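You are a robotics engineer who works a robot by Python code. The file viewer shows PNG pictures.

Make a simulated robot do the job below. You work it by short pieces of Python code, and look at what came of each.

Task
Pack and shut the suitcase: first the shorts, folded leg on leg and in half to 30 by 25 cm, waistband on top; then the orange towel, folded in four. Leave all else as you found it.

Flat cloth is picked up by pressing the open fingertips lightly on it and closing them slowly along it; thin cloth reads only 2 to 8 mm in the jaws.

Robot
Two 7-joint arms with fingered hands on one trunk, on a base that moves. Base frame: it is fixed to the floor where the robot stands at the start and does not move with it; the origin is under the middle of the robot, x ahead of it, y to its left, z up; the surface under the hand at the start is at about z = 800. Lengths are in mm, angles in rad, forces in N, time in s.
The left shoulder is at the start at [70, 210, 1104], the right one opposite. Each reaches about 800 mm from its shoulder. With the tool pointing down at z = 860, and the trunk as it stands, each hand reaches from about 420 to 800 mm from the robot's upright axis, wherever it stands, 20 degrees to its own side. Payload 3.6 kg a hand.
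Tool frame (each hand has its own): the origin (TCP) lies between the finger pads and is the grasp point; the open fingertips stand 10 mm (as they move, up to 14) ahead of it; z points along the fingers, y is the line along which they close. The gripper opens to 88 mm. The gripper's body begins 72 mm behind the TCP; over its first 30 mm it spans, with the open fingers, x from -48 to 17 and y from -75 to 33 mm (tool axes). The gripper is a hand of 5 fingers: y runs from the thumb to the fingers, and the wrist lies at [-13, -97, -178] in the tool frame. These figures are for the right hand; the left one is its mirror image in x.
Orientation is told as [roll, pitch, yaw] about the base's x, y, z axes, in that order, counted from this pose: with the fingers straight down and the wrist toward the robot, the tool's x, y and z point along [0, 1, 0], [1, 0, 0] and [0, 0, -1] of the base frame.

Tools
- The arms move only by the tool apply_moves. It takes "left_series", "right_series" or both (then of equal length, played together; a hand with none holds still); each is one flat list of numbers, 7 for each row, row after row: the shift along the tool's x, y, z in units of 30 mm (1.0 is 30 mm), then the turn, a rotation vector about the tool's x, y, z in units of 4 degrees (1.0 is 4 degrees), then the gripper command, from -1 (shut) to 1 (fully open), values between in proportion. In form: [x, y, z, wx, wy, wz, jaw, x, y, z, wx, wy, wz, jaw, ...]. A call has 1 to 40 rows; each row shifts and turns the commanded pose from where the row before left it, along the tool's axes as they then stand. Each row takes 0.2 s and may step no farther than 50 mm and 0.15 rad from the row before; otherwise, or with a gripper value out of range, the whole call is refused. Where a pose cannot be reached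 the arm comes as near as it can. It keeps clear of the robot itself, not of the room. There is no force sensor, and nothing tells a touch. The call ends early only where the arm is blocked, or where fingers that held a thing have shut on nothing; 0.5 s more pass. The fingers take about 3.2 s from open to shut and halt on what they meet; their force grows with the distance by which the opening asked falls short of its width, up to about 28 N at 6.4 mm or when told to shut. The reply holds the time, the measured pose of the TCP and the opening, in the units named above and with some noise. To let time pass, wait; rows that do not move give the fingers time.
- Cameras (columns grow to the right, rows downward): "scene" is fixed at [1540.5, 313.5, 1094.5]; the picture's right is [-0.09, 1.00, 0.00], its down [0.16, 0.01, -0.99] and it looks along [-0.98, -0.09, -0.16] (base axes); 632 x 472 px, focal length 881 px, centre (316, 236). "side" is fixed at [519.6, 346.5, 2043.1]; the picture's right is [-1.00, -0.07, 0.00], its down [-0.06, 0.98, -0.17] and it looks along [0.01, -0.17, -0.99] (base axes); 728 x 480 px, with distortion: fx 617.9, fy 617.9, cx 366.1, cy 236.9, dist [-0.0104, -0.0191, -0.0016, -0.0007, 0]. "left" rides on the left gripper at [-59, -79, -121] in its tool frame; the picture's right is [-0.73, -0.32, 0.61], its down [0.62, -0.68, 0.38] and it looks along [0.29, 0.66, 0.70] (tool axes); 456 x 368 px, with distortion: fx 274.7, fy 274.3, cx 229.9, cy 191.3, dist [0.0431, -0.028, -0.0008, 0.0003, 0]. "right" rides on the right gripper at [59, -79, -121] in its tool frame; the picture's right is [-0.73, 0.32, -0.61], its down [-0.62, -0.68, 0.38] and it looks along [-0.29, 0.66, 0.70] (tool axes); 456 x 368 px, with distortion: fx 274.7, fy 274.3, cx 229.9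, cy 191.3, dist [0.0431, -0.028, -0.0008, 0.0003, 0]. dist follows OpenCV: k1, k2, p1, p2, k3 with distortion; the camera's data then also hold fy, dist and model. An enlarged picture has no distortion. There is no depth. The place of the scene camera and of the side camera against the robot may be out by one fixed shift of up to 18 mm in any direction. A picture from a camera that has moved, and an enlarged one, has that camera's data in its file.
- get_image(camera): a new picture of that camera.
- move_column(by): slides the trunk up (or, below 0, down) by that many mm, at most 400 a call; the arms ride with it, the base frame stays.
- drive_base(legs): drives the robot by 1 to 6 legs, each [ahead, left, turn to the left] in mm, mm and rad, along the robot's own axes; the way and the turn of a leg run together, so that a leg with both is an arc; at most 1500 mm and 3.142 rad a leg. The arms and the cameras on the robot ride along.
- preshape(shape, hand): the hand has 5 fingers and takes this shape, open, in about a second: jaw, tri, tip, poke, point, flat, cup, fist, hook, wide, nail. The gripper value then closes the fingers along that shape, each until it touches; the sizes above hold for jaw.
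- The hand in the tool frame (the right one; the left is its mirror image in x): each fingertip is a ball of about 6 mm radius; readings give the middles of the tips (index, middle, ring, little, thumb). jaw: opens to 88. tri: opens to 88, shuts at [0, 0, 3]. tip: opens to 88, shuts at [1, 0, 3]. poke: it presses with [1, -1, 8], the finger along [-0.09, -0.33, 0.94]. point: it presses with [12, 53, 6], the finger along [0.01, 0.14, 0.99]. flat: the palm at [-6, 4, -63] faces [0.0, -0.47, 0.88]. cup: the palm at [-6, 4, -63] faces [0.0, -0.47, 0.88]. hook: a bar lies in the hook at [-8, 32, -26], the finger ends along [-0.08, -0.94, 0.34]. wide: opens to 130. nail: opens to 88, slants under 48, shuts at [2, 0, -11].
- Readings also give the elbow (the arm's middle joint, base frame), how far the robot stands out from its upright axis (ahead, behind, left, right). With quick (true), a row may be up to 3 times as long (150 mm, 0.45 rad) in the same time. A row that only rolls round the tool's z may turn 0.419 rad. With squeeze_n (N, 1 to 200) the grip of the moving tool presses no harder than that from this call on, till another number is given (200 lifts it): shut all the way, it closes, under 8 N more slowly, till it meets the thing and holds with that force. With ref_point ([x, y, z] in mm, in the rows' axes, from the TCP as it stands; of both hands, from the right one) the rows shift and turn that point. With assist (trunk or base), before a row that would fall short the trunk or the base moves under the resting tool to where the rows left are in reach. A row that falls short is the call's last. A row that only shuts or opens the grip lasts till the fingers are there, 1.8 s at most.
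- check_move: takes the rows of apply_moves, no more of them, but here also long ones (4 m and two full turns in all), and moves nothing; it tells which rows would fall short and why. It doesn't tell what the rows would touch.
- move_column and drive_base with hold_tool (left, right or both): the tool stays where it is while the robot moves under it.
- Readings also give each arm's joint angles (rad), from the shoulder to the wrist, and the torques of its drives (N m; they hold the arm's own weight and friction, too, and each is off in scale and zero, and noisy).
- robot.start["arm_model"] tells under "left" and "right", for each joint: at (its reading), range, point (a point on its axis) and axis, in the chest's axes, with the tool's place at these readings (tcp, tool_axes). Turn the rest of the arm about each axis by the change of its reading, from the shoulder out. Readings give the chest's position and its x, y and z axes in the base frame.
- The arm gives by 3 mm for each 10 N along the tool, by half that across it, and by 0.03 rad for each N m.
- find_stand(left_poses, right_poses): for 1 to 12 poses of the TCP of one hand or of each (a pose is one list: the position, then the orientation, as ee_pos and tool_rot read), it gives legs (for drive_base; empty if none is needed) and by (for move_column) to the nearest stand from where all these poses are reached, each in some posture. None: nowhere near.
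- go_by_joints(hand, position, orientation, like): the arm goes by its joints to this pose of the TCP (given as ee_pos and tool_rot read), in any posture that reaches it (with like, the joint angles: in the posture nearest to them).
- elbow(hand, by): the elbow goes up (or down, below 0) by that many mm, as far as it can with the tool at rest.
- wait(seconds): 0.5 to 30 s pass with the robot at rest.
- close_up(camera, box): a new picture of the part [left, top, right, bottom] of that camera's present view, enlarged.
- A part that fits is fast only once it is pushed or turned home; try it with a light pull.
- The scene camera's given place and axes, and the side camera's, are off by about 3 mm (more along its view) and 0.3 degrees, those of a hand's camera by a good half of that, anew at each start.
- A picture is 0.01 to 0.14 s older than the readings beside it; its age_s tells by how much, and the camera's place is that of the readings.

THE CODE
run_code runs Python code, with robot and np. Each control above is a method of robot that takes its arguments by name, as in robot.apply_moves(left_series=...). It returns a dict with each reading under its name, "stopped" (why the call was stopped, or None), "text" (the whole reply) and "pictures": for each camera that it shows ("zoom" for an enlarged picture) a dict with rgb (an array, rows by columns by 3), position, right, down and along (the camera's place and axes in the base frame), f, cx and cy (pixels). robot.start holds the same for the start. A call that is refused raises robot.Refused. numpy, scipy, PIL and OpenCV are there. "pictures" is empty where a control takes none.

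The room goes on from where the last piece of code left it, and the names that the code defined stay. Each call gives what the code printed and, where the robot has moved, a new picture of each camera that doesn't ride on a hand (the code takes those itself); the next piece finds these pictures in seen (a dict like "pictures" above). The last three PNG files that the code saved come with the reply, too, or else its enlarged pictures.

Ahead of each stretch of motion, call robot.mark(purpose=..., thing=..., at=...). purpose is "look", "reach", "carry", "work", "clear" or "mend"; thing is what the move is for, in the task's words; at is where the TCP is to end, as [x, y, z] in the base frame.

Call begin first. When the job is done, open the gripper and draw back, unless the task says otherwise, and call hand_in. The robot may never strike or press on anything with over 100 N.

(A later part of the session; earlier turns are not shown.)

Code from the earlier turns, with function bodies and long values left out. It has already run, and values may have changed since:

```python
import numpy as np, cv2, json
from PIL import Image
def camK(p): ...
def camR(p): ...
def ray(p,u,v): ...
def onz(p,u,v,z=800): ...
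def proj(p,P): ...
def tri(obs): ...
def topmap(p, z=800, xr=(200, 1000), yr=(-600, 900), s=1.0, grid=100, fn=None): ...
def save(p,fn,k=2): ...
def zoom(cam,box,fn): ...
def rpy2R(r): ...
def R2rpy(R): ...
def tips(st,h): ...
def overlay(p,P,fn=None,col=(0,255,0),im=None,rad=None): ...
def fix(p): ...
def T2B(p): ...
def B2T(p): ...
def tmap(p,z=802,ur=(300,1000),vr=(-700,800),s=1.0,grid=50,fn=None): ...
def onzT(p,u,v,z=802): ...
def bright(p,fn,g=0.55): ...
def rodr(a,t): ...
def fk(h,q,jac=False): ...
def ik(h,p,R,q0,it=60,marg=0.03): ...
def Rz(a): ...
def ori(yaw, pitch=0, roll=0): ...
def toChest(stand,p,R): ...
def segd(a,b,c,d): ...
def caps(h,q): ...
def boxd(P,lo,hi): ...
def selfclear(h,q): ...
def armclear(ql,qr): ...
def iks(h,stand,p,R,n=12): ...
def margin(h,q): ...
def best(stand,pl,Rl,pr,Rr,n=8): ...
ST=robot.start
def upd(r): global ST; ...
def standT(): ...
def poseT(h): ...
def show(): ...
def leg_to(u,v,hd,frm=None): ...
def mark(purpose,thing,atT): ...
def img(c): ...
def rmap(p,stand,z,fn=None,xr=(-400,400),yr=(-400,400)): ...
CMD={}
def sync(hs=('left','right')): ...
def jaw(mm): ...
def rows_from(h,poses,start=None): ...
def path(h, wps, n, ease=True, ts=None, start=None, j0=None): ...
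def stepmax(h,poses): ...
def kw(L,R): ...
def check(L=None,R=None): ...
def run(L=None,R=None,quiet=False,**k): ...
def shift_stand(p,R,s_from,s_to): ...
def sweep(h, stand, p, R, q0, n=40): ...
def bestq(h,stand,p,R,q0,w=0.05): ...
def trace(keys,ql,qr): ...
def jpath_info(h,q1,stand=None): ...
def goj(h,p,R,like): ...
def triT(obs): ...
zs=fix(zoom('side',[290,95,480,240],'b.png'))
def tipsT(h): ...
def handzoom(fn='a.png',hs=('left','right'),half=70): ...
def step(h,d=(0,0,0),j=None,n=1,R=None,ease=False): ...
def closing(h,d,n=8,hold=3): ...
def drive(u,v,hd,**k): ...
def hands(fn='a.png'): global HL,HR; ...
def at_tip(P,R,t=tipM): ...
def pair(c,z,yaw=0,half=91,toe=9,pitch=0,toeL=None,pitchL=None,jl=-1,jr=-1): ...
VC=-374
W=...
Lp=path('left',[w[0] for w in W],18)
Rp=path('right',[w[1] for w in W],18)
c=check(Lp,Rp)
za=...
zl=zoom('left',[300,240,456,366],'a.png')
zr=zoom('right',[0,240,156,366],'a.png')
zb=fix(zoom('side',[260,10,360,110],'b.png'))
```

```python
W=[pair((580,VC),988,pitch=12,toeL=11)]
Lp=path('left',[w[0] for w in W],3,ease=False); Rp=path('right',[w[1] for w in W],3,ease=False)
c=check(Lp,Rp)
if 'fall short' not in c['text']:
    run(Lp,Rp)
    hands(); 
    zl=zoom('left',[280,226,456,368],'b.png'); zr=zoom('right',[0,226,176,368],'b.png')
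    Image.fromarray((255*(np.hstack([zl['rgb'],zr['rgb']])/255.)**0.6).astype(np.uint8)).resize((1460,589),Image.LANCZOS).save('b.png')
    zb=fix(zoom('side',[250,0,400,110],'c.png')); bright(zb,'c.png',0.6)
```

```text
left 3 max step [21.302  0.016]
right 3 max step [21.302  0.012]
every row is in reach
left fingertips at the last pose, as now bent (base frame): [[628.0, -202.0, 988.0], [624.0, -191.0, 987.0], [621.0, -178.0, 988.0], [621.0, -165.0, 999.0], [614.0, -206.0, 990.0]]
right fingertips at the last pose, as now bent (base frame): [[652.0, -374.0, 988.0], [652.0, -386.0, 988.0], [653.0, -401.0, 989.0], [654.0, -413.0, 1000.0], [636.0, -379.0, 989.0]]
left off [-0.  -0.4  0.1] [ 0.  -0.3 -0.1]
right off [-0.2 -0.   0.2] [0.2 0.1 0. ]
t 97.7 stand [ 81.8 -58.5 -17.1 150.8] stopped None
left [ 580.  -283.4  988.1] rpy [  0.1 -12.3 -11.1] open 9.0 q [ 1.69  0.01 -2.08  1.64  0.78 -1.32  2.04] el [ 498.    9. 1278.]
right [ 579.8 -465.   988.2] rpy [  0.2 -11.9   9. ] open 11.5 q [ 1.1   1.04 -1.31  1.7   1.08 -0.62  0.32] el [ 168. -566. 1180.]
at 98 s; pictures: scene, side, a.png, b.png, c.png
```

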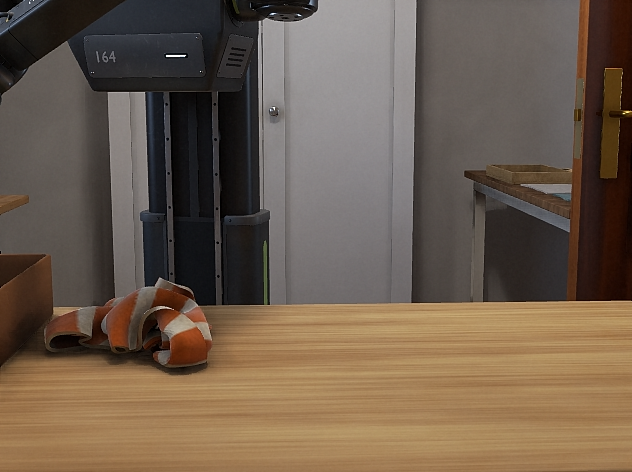

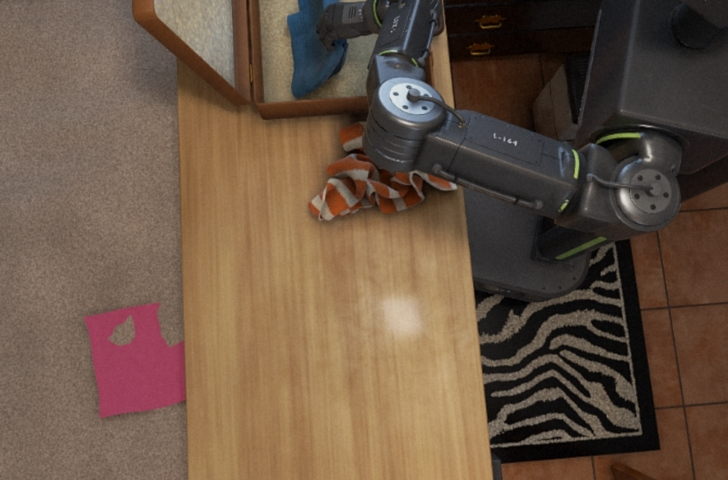

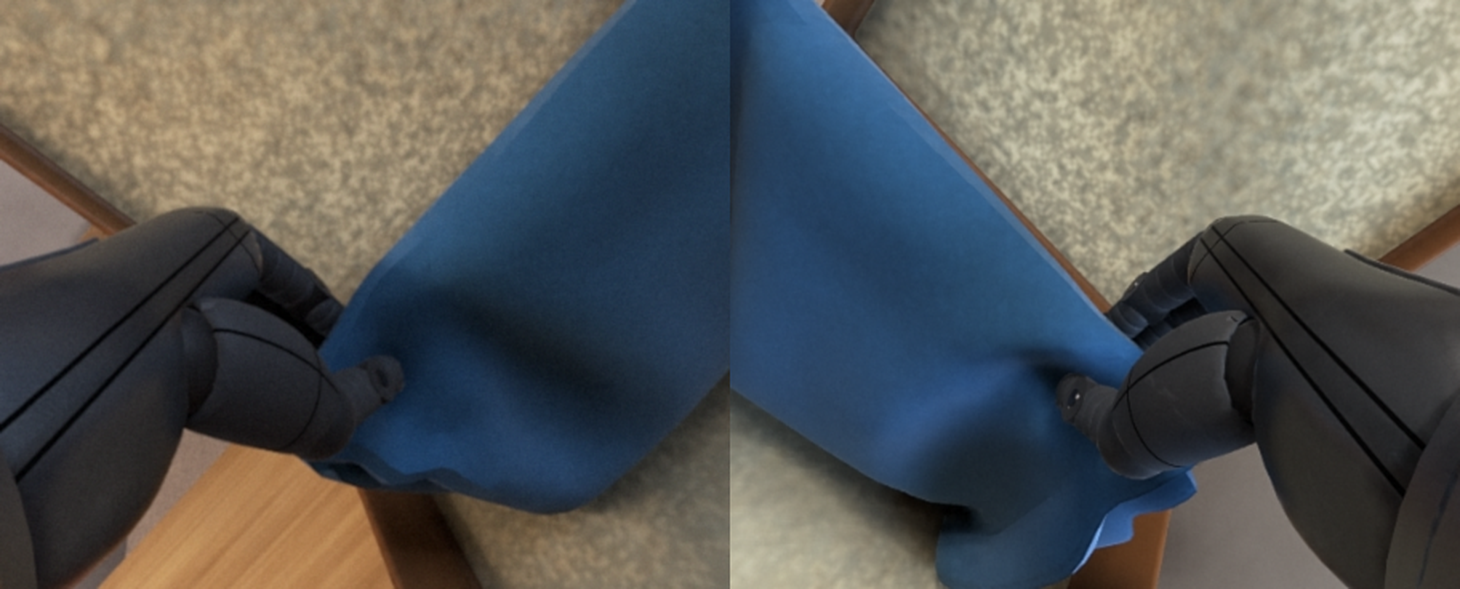

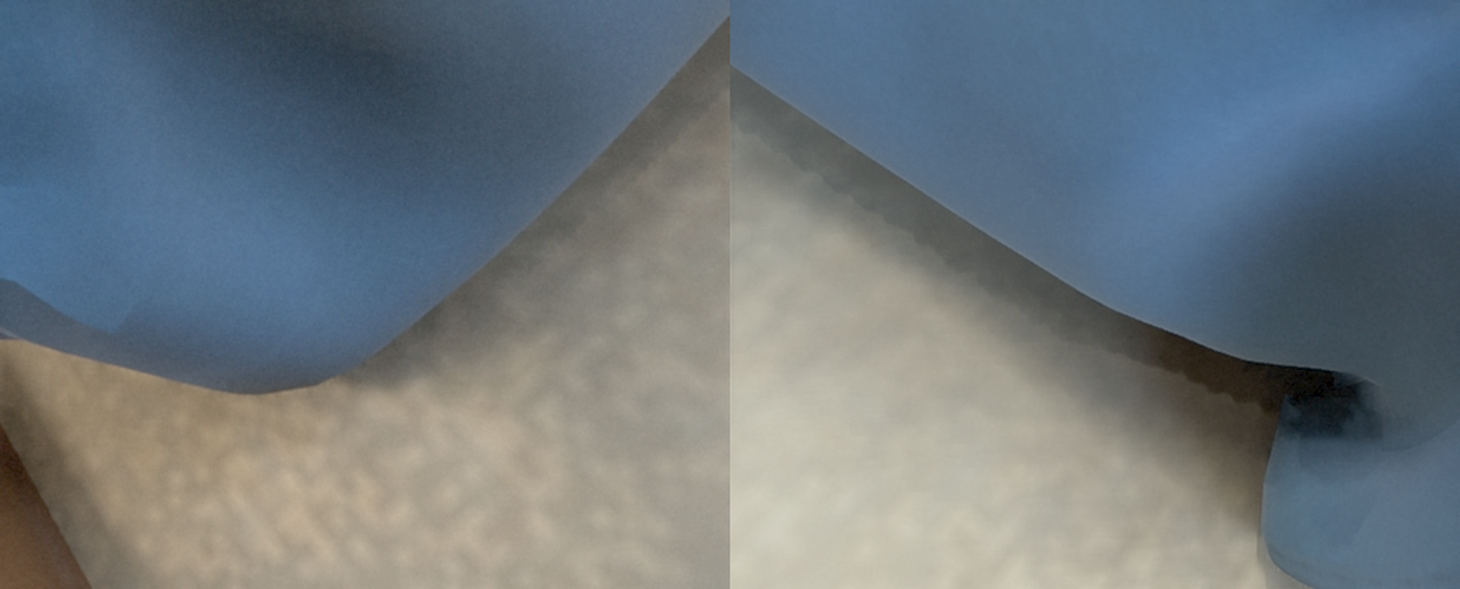

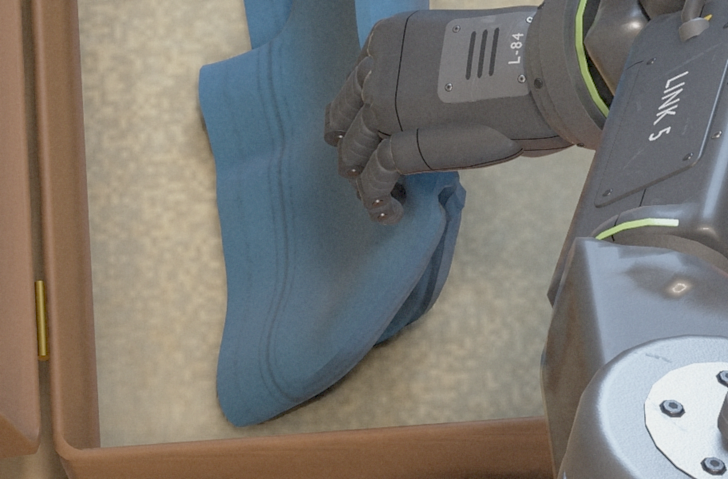

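```python
W=[pair((505,VC),962,pitch=4,toeL=14,pitchL=2)]
Lp=path('left',[w[0] for w in W],3,ease=False); Rp=path('right',[w[1] for w in W],3,ease=False)
c=check(Lp,Rp)
if 'fall short' not in c['text']:
    run(Lp,Rp)
    hands(); 
    zr=zoom('right',[60,200,270,368],'b.png'); Image.fromarray((255*(zr['rgb']/255.)**0.6).astype(np.uint8)).resize((912,736),Image.LANCZOS).save('b.png')
    zb=fix(zoom('side',[250,0,420,110],'c.png')); bright(zb,'c.png',0.6)
```

```text
left 3 max step [26.46   0.061]
right 3 max step [26.46   0.047]
every row is in reach
left fingertips at the last pose, as now bent (base frame): [[554.0, -213.0, 959.0], [550.0, -202.0, 959.0], [548.0, -189.0, 961.0], [550.0, -176.0, 972.0], [540.0, -216.0, 964.0]]
right fingertips at the last pose, as now bent (base frame): [[577.0, -385.0, 960.0], [578.0, -396.0, 960.0], [579.0, -411.0, 962.0], [582.0, -423.0, 973.0], [562.0, -389.0, 963.0]]
left off [0.3 0.2 0.2] [-0.  -0.2 -0. ]
right off [0.  0.3 0.1] [-0.1 -0.1 -0.1]
t 99.1 stand [ 81.8 -58.5 -17.1 150.5] stopped None
left [ 505.3 -282.8  962.2] rpy [  0.   -2.2 -14. ] open 9.0 q [ 1.67 -0.03 -2.06  1.74  0.9  -1.32  2.06] el [ 493.   -2. 1271.]
right [ 505.  -464.7  962.1] rpy [-0.1 -4.1  8.9] open 11.5 q [ 1.04  1.19 -1.34  1.9   1.04 -0.7   0.39] el [ 123. -578. 1189.]
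at 100 s; pictures: scene, side, a.png, b.png, c.png
```

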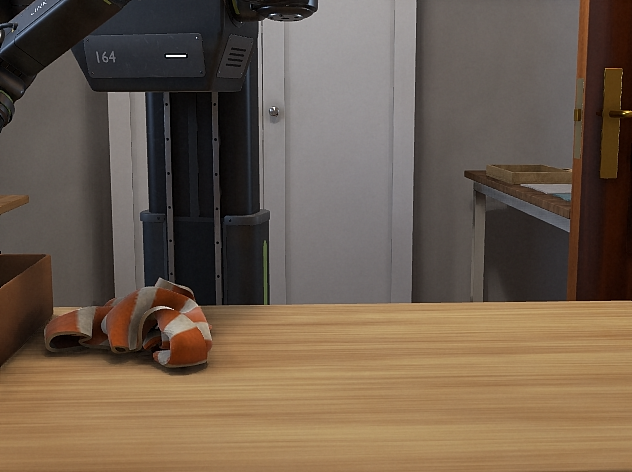

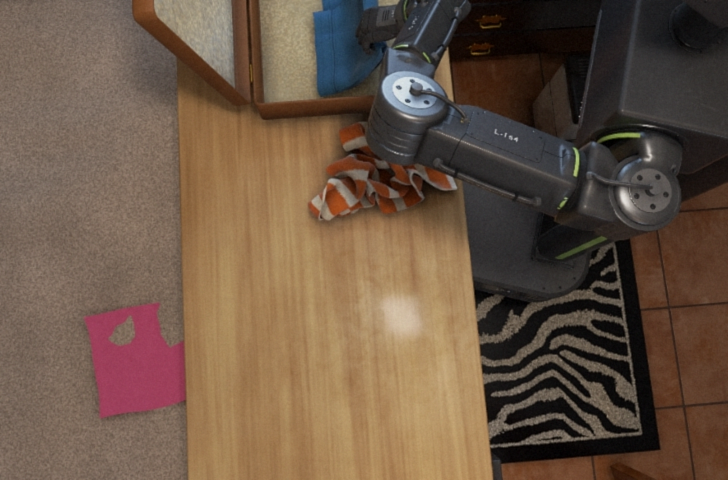

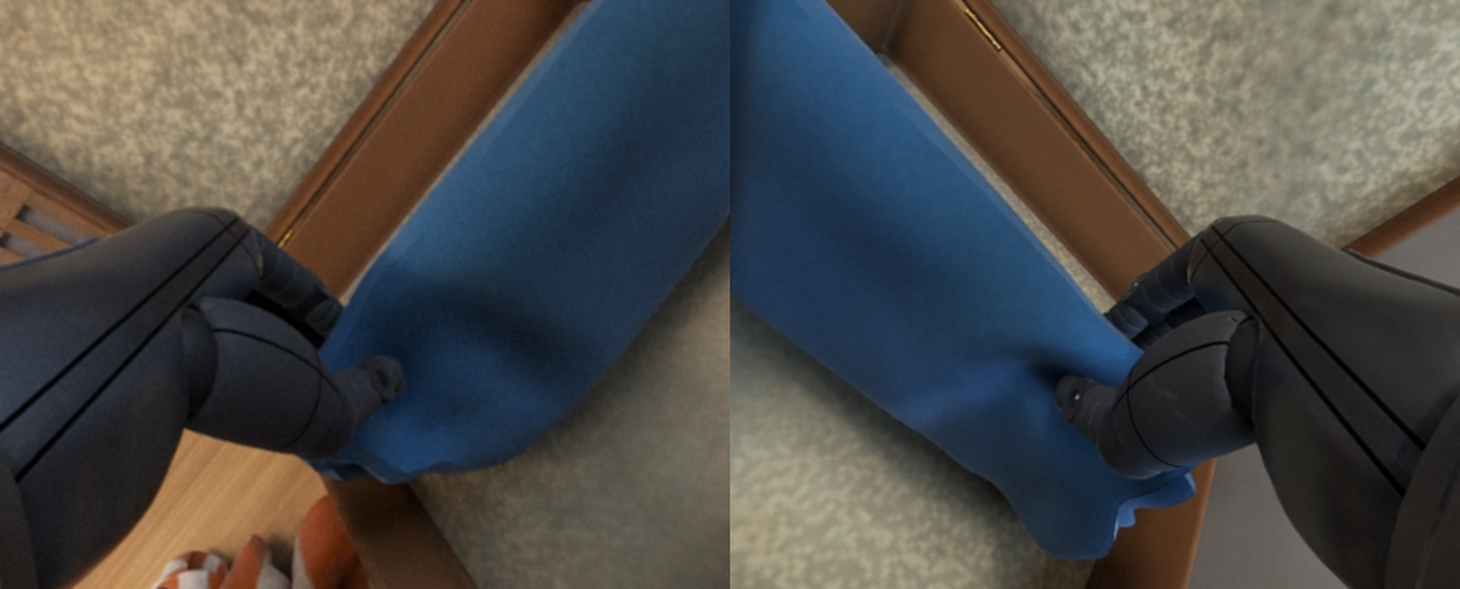

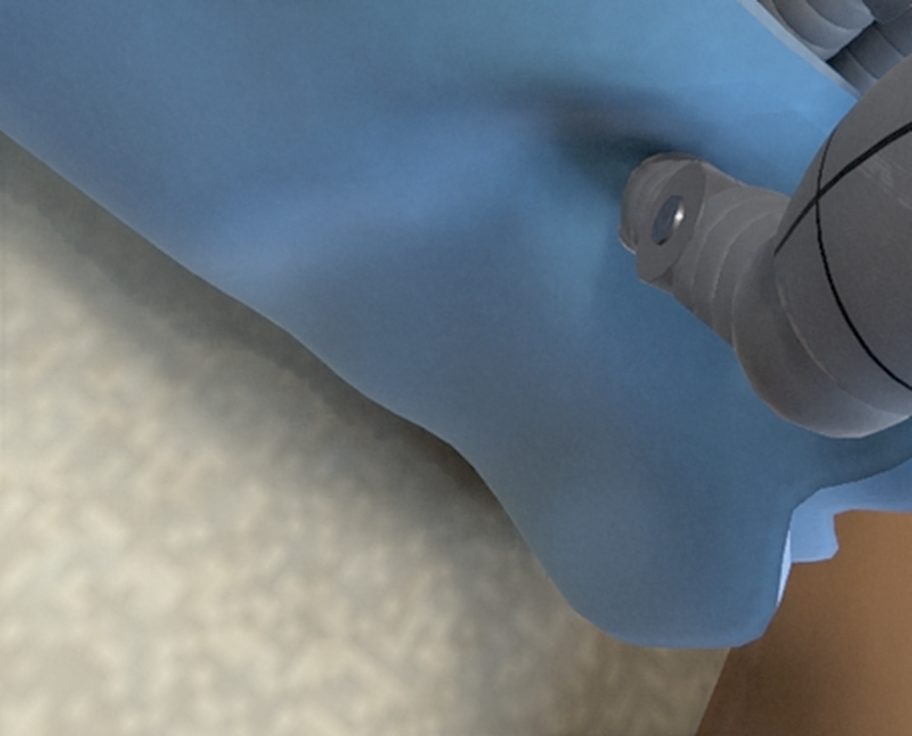

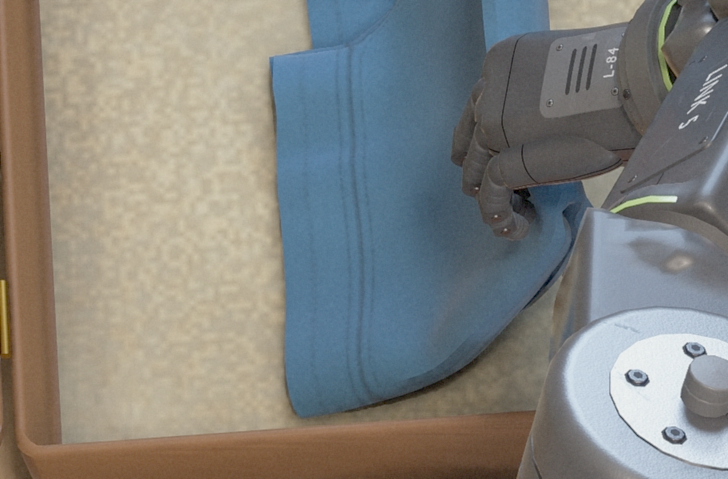

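```python
W=[pair((480,VC),925,pitch=6,toeL=15,pitchL=2),pair((468,VC),885,pitch=10,toeL=16,pitchL=5)]
Lp=path('left',[w[0] for w in W],6); Rp=path('right',[w[1] for w in W],6)
W2=[pair((475,VC),852,pitch=14,toeL=16,pitchL=10),pair((515,VC),840,pitch=16,toeL=14,pitchL=14)]
Lp2=path('left',[w[0] for w in W2],8,start=Lp[-1][:2],j0=-1); Rp2=path('right',[w[1] for w in W2],8,start=Rp[-1][:2],j0=-1)
c=check(Lp+Lp2,Rp+Rp2)
if 'fall short' not in c['text']:
    run(Lp,Rp)
    hands(); 
    zb=fix(zoom('side',[250,0,440,125],'c.png')); bright(zb,'c.png',0.6)
```

```text
left 14 max step [17.638  0.028]
right 14 max step [17.638  0.029]
every row is in reach
left fingertips at the last pose, as now bent (base frame): [[564.0, -211.0, 840.0], [560.0, -200.0, 839.0], [558.0, -187.0, 840.0], [558.0, -174.0, 851.0], [550.0, -214.0, 842.0]]
right fingertips at the last pose, as now bent (base frame): [[588.0, -383.0, 841.0], [588.0, -395.0, 840.0], [589.0, -410.0, 842.0], [590.0, -422.0, 852.0], [572.0, -388.0, 841.0]]
left off [-0.1 -0.6  0.3] [ 0.1 -0.2 -0.3]
right off [-0.2 -0.3  0.4] [-0.1 -0.1  0.1]
t 101.3 stand [ 81.8 -58.5 -17.1 150.6] stopped None
left [ 467.9 -283.6  885.3] rpy [  0.1  -5.2 -16.3] open 9.0 q [ 1.41 -0.08 -2.1   1.69  0.62 -1.41  2.13] el [ 482.  -12. 1192.]
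right [ 467.8 -465.3  885.4] rpy [ -0.1 -10.1   9.1] open 11.5 q [ 0.79  1.24 -1.36  1.89  0.64 -0.39  0.65] el [  93. -575. 1169.]
at 101 s; pictures: scene, side, a.png, c.png
```

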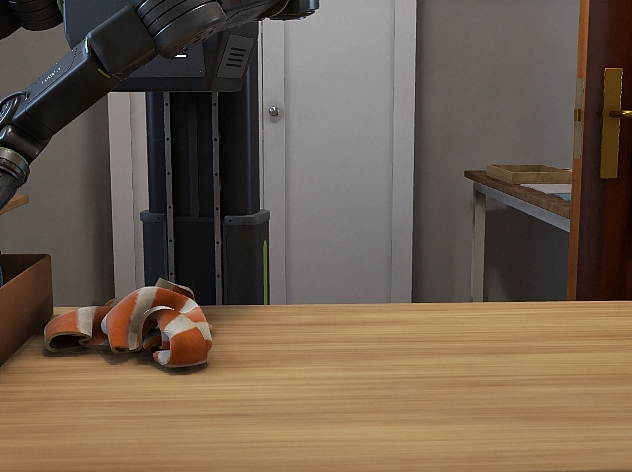

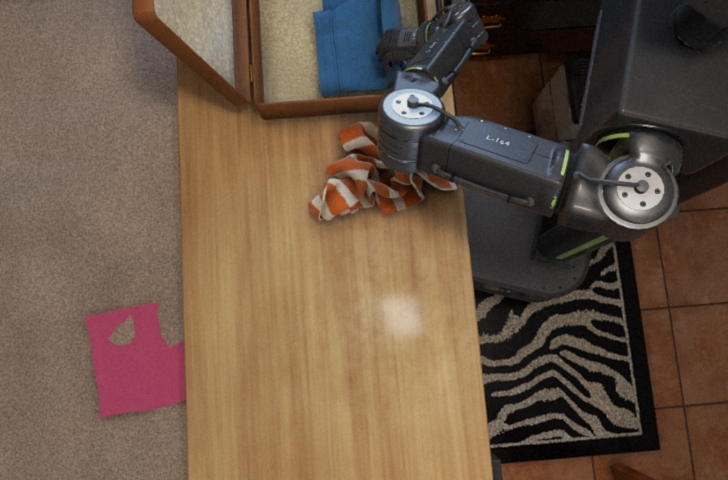

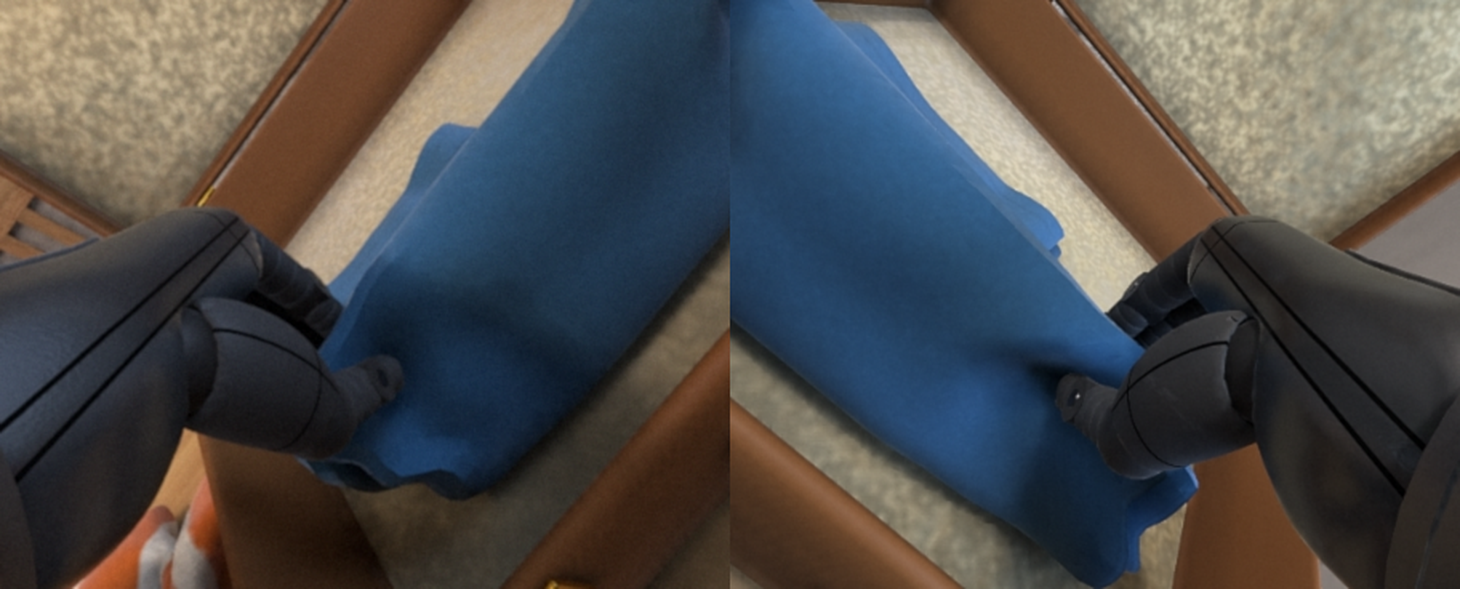

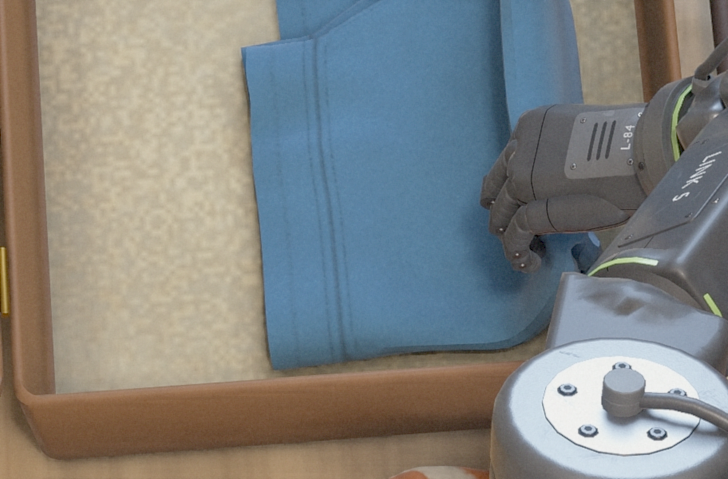

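```python
t50=np.array([9,31,3.]); Rq=ori(-18,-12)
mark('work','shorts',at_tip([672,-340,824],Rq,t50))
p0,R0l=CMD['left']
Lp=path('left',[(p0+[4,0,4],R0l,jaw(40)),(p0+[14,-2,48],ori(-16,0),jaw(50)),(at_tip([580,-335,905],Rq,t50),Rq,jaw(50)),(at_tip([602,-340,850],Rq,t50),Rq,jaw(50)),(at_tip([602,-340,825],Rq,t50),Rq,jaw(50))],20,ts=[0.28,0.48,0.7,0.87,1])
c=check(Lp,None)
if 'fall short' not in c['text']:
    run(Lp,None); print(tipsT('left'))
    hands(); 
    zb=fix(zoom('side',[250,0,440,125],'c.png')); bright(zb,'c.png',0.6)
```

```text
left 20 max step [31.688  0.061]
every row is in reach
left fingertips at the last pose, as now bent (base frame): [[626.0, -260.0, 828.0], [623.0, -249.0, 829.0], [623.0, -236.0, 832.0], [628.0, -224.0, 842.0], [614.0, -263.0, 836.0]]
left off [-0.8  0.1 -0.3] [ 0.2 -0.1 -0. ]
t 106.2 stand [ 81.8 -58.5 -17.1 151.6] stopped None
left [ 570.2 -339.3  834.1] rpy [  0.2  11.9 -18. ] open 50.0 q [ 1.11 -0.21 -1.67  0.78  0.8  -1.08  1.23] el [ 434.  -44. 1122.]
right [ 467.6 -465.6  884.8] rpy [  0.  -10.1   9.1] open 11.5 q [ 0.78  1.24 -1.36  1.88  0.63 -0.39  0.65] el [  93. -575. 1169.]
[[ 597.  -353.6  824.3]
 [ 601.7 -339.6  825. ]
 [ 606.  -326.3  825.7]
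 [ 613.6 -315.3  836.2]
 [ 539.9 -329.4  837.6]]
at 106 s; pictures: scene, side, a.png, c.png
```

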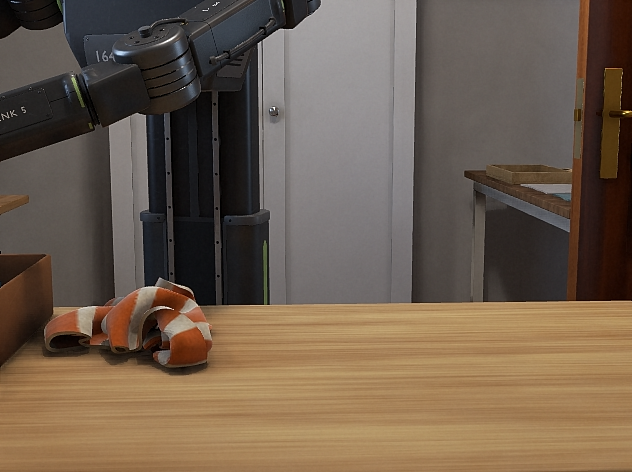

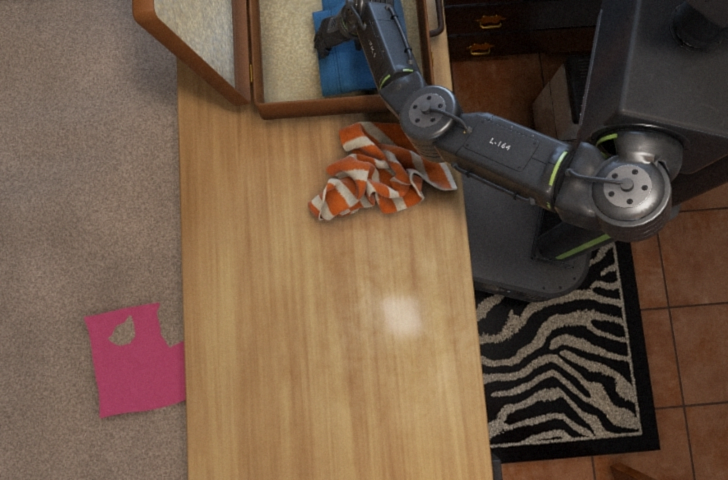

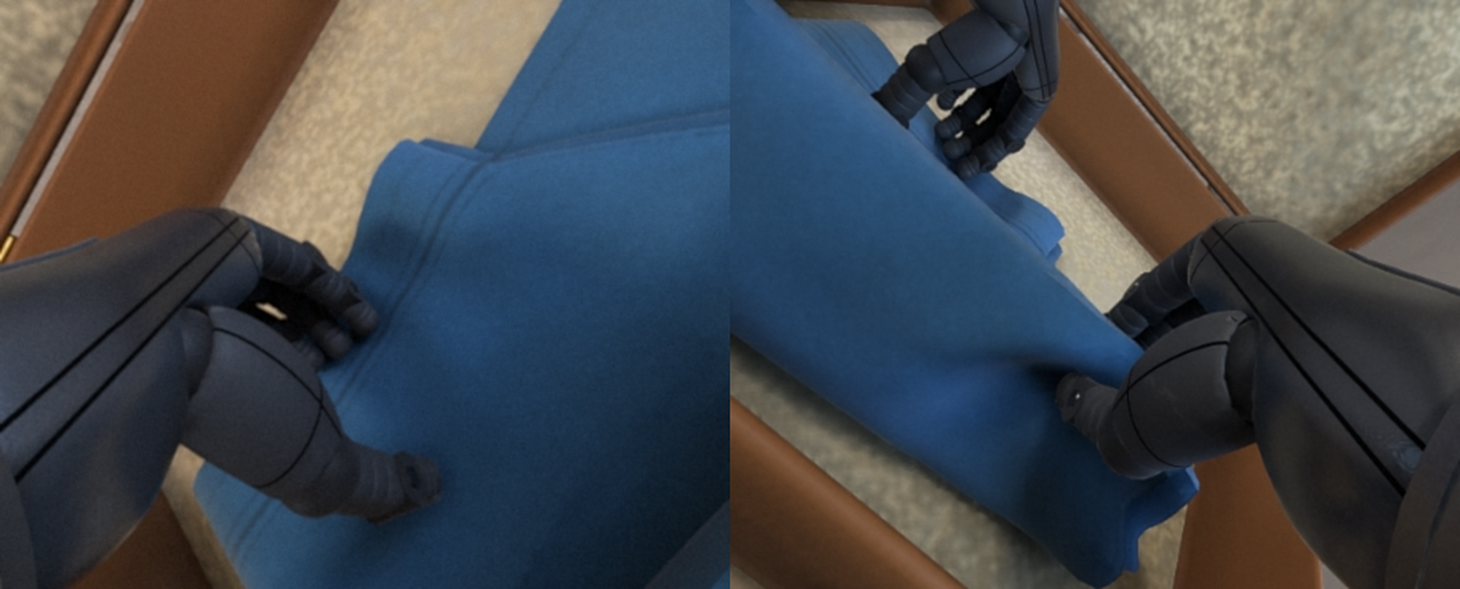

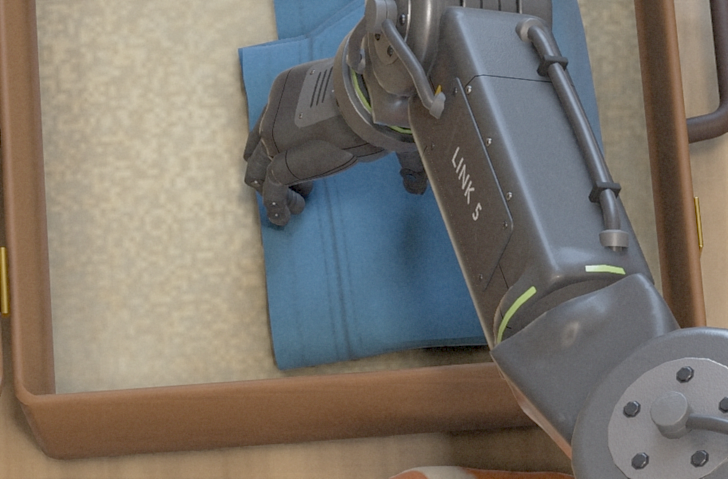

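```python
Lp=path('left',[(at_tip([588,-342,824],Rq,t50),Rq,jaw(50)),(at_tip([586,-342,816],Rq,t50),Rq,jaw(50))],4,ease=False)
run(Lp,None); print(tipsT('left'),ST['left_joint torques'])
Lp=path('left',[(CMD['left'][0]+[70,0,0],ori(-18,-8),jaw(50))],10)
Rp=path('right',[([472,-465,868],ori(7,16),-1),([505,-465,848],ori(4,22),-1)],10)
c=check(Lp,Rp)
```

```text
left off [ 1.3 -0.5  3.7] [-0.1 -0.8  0.1]
t 107.5 stand [ 81.8 -58.5 -17.1 150.8] stopped None
left [ 556.3 -341.9  829.1] rpy [  0.1  11.2 -17.9] open 50.8 q [ 1.07 -0.21 -1.64  0.82  0.72 -1.1   1.26] el [ 430.  -43. 1112.]
right [ 467.2 -465.2  884.9] rpy [  0.  -10.1   9.1] open 11.5 q [ 0.79  1.24 -1.36  1.88  0.64 -0.39  0.65] el [  93. -575. 1169.]
[[ 583.2 -356.3  819.7]
 [ 587.  -342.2  820.1]
 [ 591.9 -329.1  822.4]
 [ 599.6 -317.9  831.6]
 [ 525.9 -332.1  832.1]] [6.86, -3.91, 1.68, 1.43, 0.6, -0.33, 0.03]
left 10 max step [8.848 0.009]
right 10 max step [8.859 0.029]
left hand would fall short: row 10 (row 10: the arm would meet the robot's body; short by 4.0 mm and 0.0 rad; the last pose is in reach with the trunk moved by -50.0 mm; with assist the robot looks for a place from which the rows are in reach)
left fingertips at the last pose, as now bent (base frame): [[695.0, -262.0, 818.0], [697.0, -249.0, 818.0], [700.0, -235.0, 821.0], [706.0, -223.0, 831.0], [634.0, -247.0, 827.0]]
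right fingertips at the last pose, as now bent (base frame): [[578.0, -387.0, 851.0], [577.0, -397.0, 850.0], [577.0, -413.0, 851.0], [575.0, -425.0, 861.0], [562.0, -390.0, 849.0]]
at 108 s; pictures: scene, side
```

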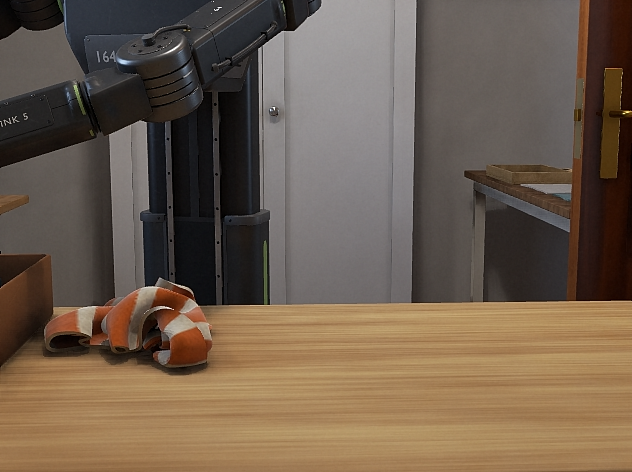

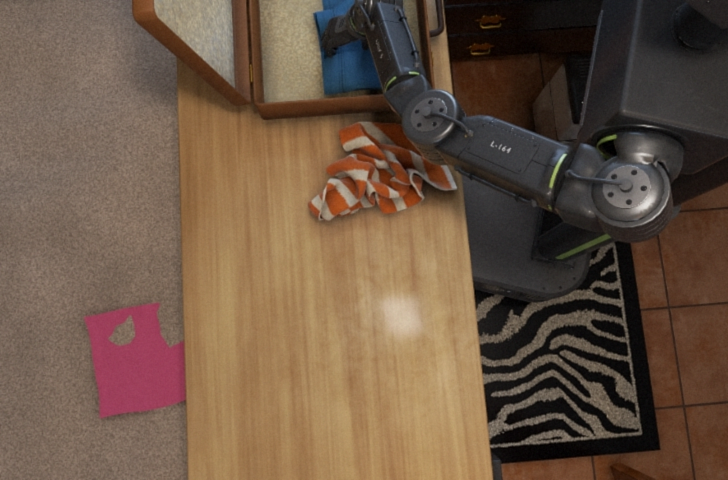

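```python
Rq2=ori(-18,-3)
Lp=path('left',[(at_tip([590,-342,818],Rq,t50),Rq,jaw(50)),(at_tip([662,-342,818],Rq2,t50),Rq2,jaw(50))],11,ts=[0.1,1])
Rp=path('right',[([474,-465,868],ori(7,16),-1),([500,-465,850],ori(4,22),-1)],11,ts=[0.5,1])
c=check(Lp,Rp)
if 'fall short' not in c['text']:
    run(Lp,Rp); print(tipsT('left'))
    hands(); 
    zb=fix(zoom('side',[250,0,440,125],'c.png')); bright(zb,'c.png',0.6)
```

```text
left 11 max step [9.632 0.02 ]
right 11 max step [6.704 0.027]
every row is in reach
left fingertips at the last pose, as now bent (base frame): [[700.0, -261.0, 818.0], [703.0, -248.0, 818.0], [705.0, -234.0, 821.0], [710.0, -222.0, 831.0], [639.0, -246.0, 821.0]]
right fingertips at the last pose, as now bent (base frame): [[573.0, -388.0, 853.0], [572.0, -398.0, 852.0], [572.0, -414.0, 852.0], [570.0, -426.0, 863.0], [557.0, -390.0, 850.0]]
left off [-1.2 -0.7  2.4] [-0.2 -0.3  0. ]
right off [-1.  -0.5  0.2] [-0.1 -0.2  0.1]
t 110.4 stand [ 81.8 -58.5 -17.1 150.7] stopped None
left [ 628.7 -341.8  825. ] rpy [ -0.1   2.7 -18. ] open 50.5 q [ 1.07 -0.31 -1.62  0.46  0.66 -0.85  1.14] el [ 412.  -67. 1117.]
right [ 499.  -465.5  850.2] rpy [ -0.2 -22.2   4.2] open 11.5 q [ 0.36  1.05 -0.95  1.72  0.06 -0.26  1.  ] el [  84. -545. 1098.]
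[[ 656.6 -356.5  820.1]
 [ 660.4 -342.4  820.4]
 [ 665.  -329.2  822.7]
 [ 671.3 -317.5  832.3]
 [ 598.2 -331.9  823.3]]
at 111 s; pictures: scene, side, a.png, c.png
```

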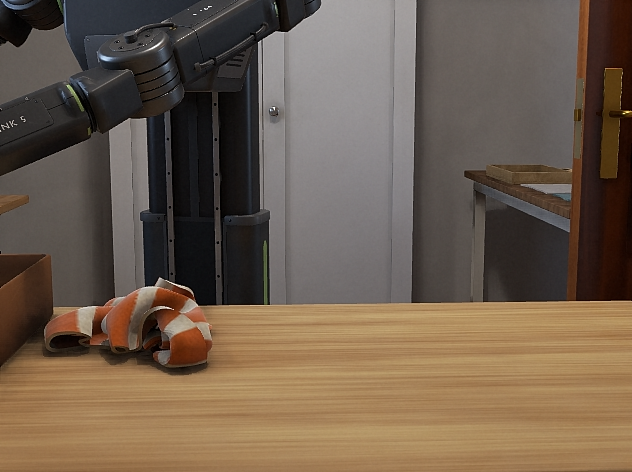

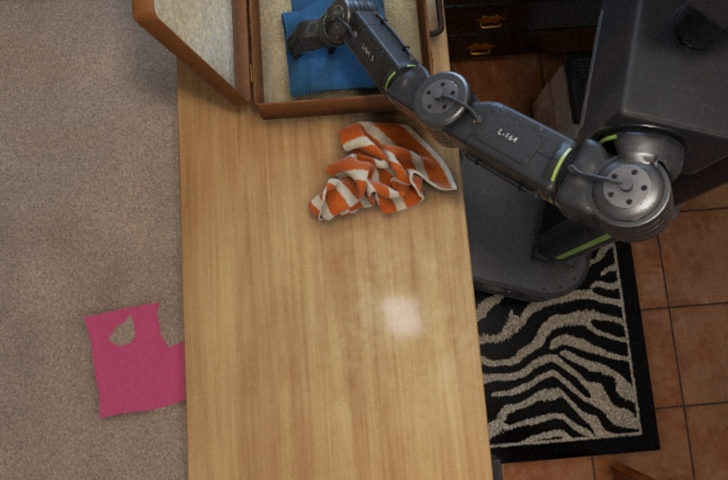

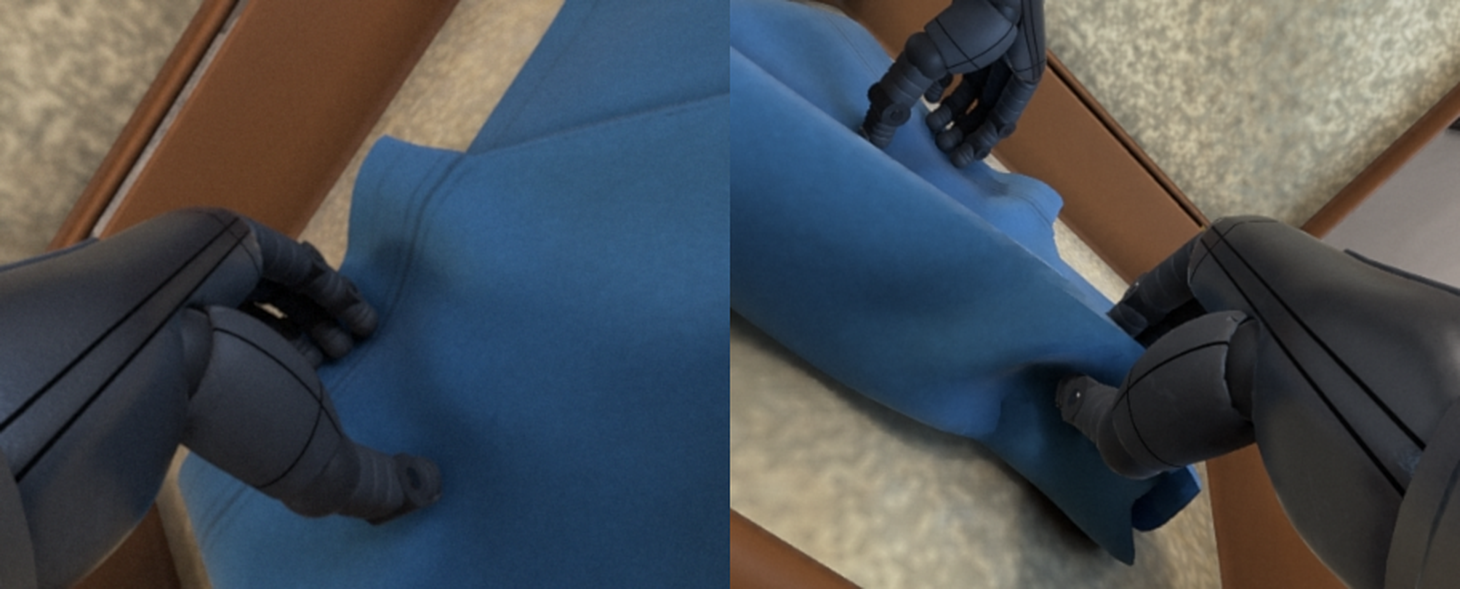

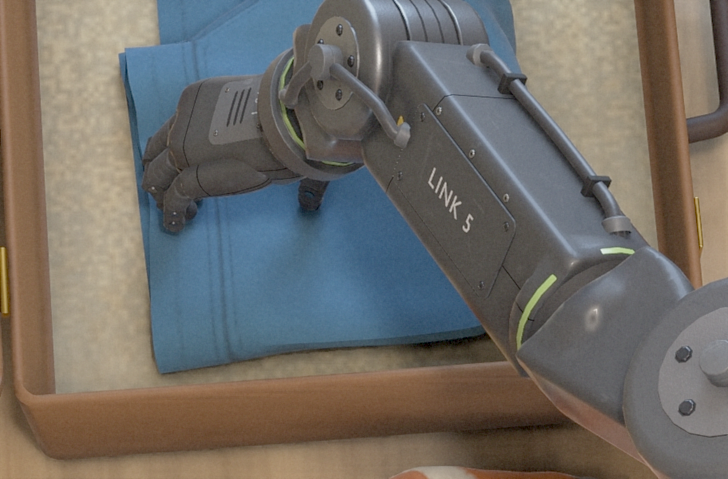

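```python
mark('clear','shorts',[500,-440,1020])
pL,RLc=CMD['left']
Lp=[(pL,RLc,jaw(50))]*6+path('left',[(pL+[-2,0,40],RLc,jaw(60)),([590,-290,960],ori(-22,0),jaw(75)),([540,-180,1030],ori(-30,0),1)],14,ts=[0.25,0.62,1])
Rp=path('right',[([496,-465,858],ori(4,18),jaw(36)),([498,-465,915],ori(4,8),jaw(55)),([490,-455,1030],ori(4,-5),1)],20,ts=[0.3,0.55,1],ease=False)
c=check(Lp,Rp)
if 'fall short' not in c['text']:
    run(Lp,Rp)
    hands(); 
    zb=fix(zoom('side',[230,0,460,150],'c.png')); bright(zb,'c.png',0.7)
```

```text
left 20 max step [32.441  0.031]
right 20 max step [14.321  0.035]
every row is in reach
left fingertips at the last pose, as now bent (base frame): [[586.0, -120.0, 1026.0], [591.0, -107.0, 1026.0], [597.0, -94.0, 1029.0], [603.0, -83.0, 1039.0], [530.0, -92.0, 1026.0]]
right fingertips at the last pose, as now bent (base frame): [[561.0, -379.0, 1026.0], [560.0, -389.0, 1026.0], [561.0, -405.0, 1028.0], [564.0, -416.0, 1039.0], [546.0, -381.0, 1032.0]]
left off [-0.6  0.2 -0.8] [-0.2 -0.2  0.3]
right off [-1.1  0.6  0. ] [-0.1 -0.  -0.1]
t 115.5 stand [ 81.8 -58.5 -17.1 149.7] stopped None
left [ 539.4 -179.8 1029.2] rpy [ -0.1  -0.3 -29.7] open 86.8 q [ 1.73  0.5  -1.91  2.1   0.87 -1.21  1.6 ] el [ 516.  156. 1288.]
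right [ 488.9 -454.4 1030. ] rpy [-0.1  5.   3.9] open 86.5 q [ 1.21  1.18 -1.28  1.99  1.18 -1.08  0.48] el [ 135. -580. 1211.]
at 115 s; pictures: scene, side, a.png, c.png
```

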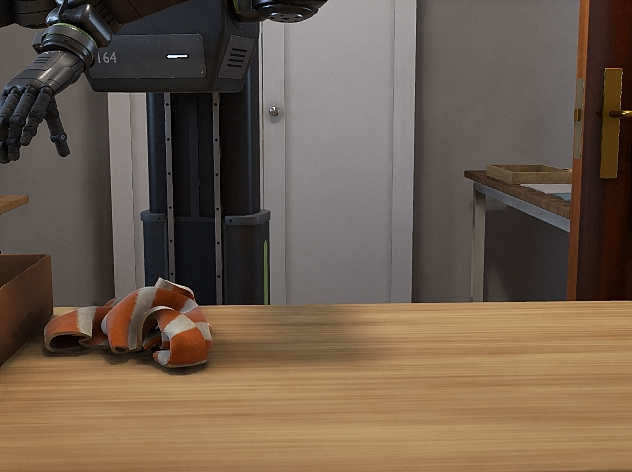

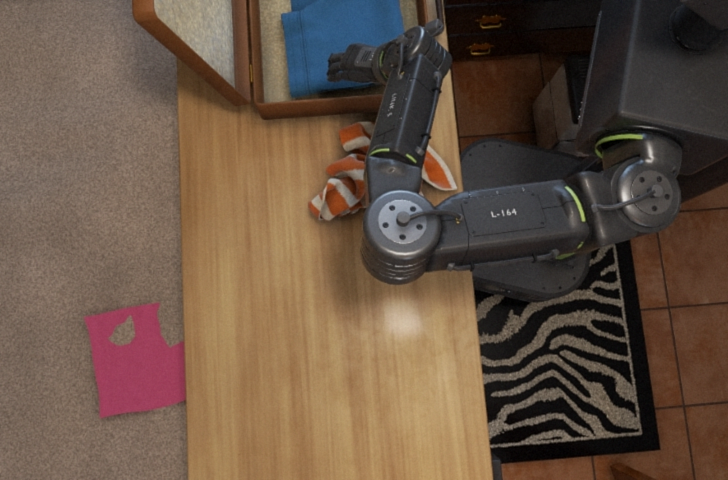

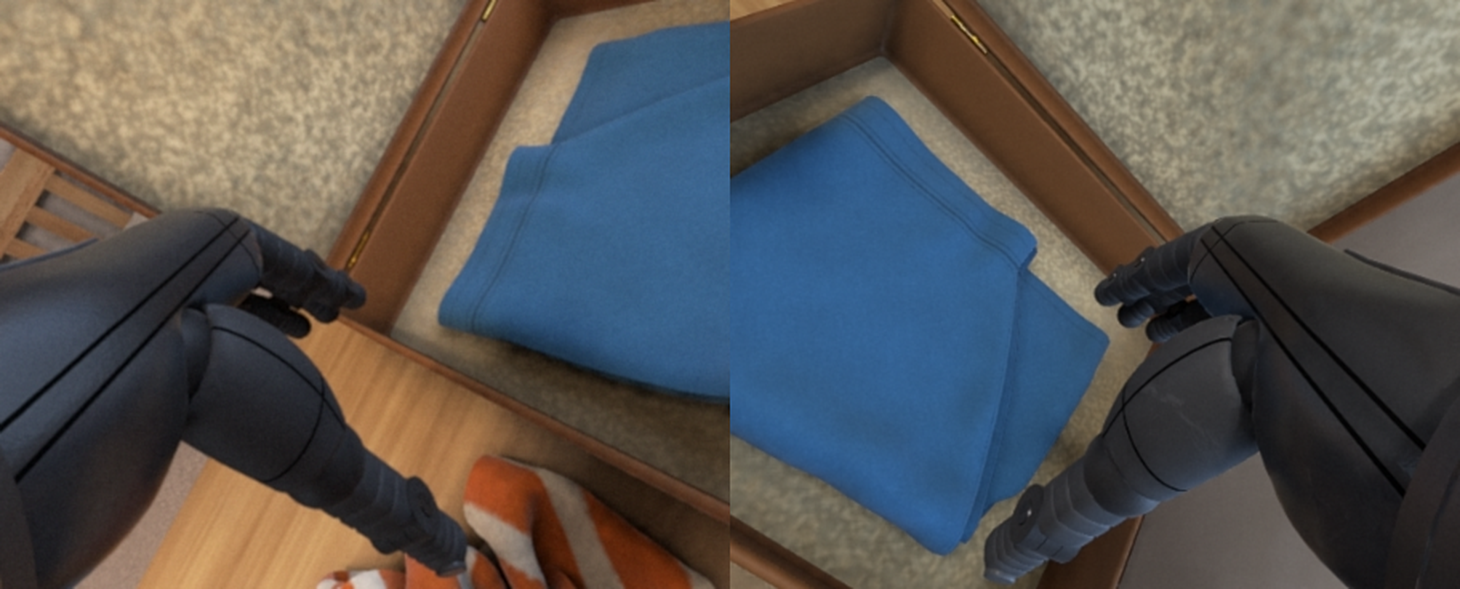

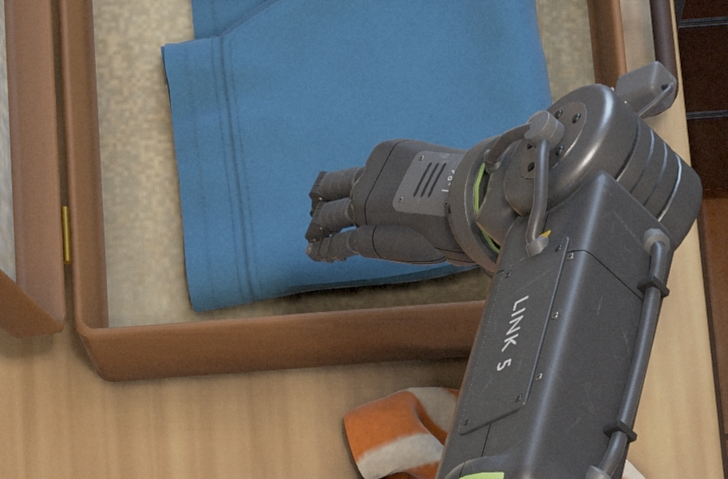

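```python
HL6,HR6=HL,HR
Image.fromarray(np.hstack([tmap(HL,818,(380,800),(-680,-180),1.45,50),tmap(HR,818,(380,800),(-680,-180),1.45,50)])).save('a.png')
def hp(x,y): return ((x-730)/1.6,y/1.6) if x>730 else (x/1.6,y/1.6)
print('hem outer',triT([(HL,*hp(594,45)),(HR,*hp(1109,340))]))
print('waist right',triT([(HL,*hp(513,149)),(HR,*hp(1036,237))]))
print('waist left',triT([(HL,*hp(439,315)),(HR,*hp(875,97))]))
print('fold right',[onzT(HR,*hp(945,555),z) for z in (825,840)],'fold',onzT(HR,*hp(731,434),830))
print('floor far-left',triT([(HL,*hp(389,336)),(HR,*hp(882,54))]),'far right floor',onzT(HL,*hp(555,15),806))
print('hinge1',triT([(HL,*hp(358,250)),(HR,*hp(969,34))]),'hinge2',onzT(HL,*hp(489,8),883))
```

```text
hem outer (array([ 676.7, -544.9,  818.2]), [array([2.3, 1. ]), array([ 1.7, -1.6])])
waist right (array([ 696.4, -420.8,  830.1]), [array([1.6, 0.9]), array([ 1.3, -1.2])])
waist left (array([ 685.6, -246.4,  826.8]), [array([1.2, 0.7]), array([ 1.2, -1. ])])
fold right [array([ 443.9, -514.6,  825. ]), array([ 442.7, -509.5,  840. ])] fold [ 434.8 -368.3  830. ]
floor far-left (array([ 740.8, -209.8,  811.4]), [array([1.2, 0.8]), array([ 1.2, -1.1])]) far right floor [ 755.4 -611.5  806. ]
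hinge1 (array([ 755.9, -265.3,  889. ]), [array([1.5, 0.9]), array([ 1.4, -1.5])]) hinge2 [ 768.3 -545.1  883. ]
at 115 s; pictures: a.png
```

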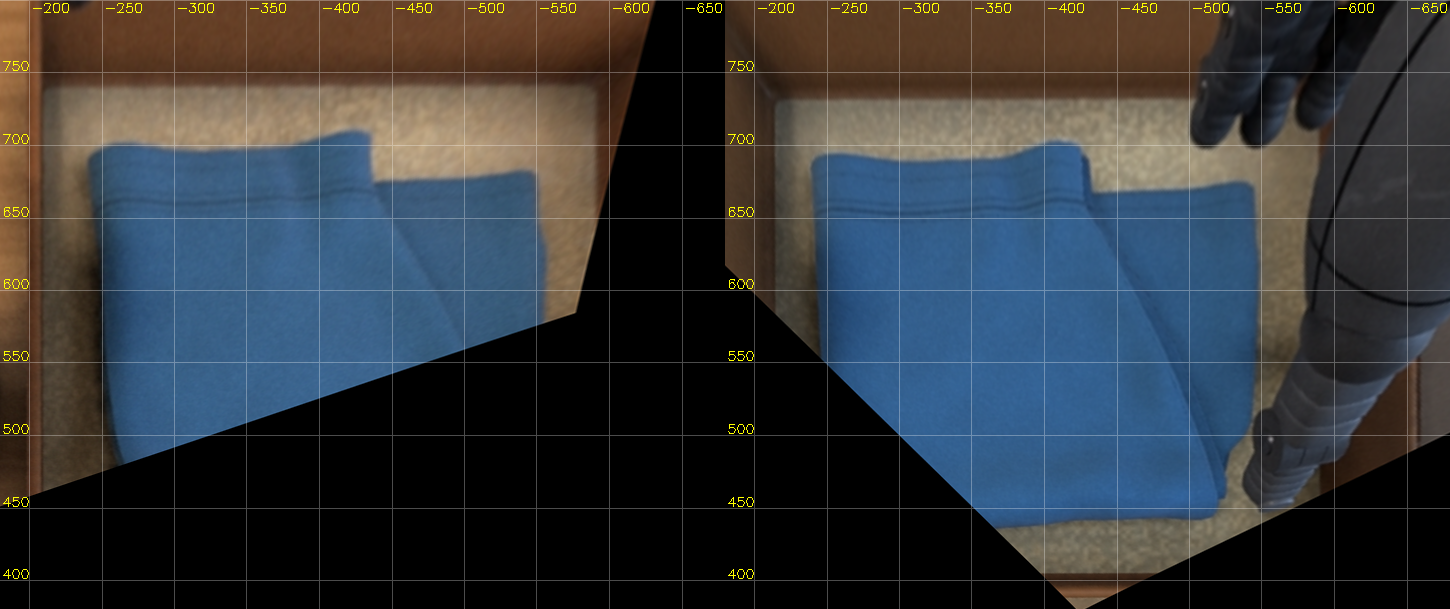

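```python
za=zoom('right',[120,140,290,368],'a.png'); zb=zoom('left',[310,0,456,118],'a.png')
Image.fromarray((255*(np.hstack([za['rgb'],zb['rgb']])/255.)**0.6).astype(np.uint8)).resize((int((za['rgb'].shape[1]+zb['rgb'].shape[1])*1.8),int(za['rgb'].shape[0]*1.8)),Image.LANCZOS).save('a.png')
Image.fromarray(zs['rgb']).resize((1456,958),Image.LANCZOS).save('b.png')
tmap(zs,820,(340,700),(-200,60),3,25,'c.png');
```

```text
at 115 s; pictures: a.png, b.png, c.png
```

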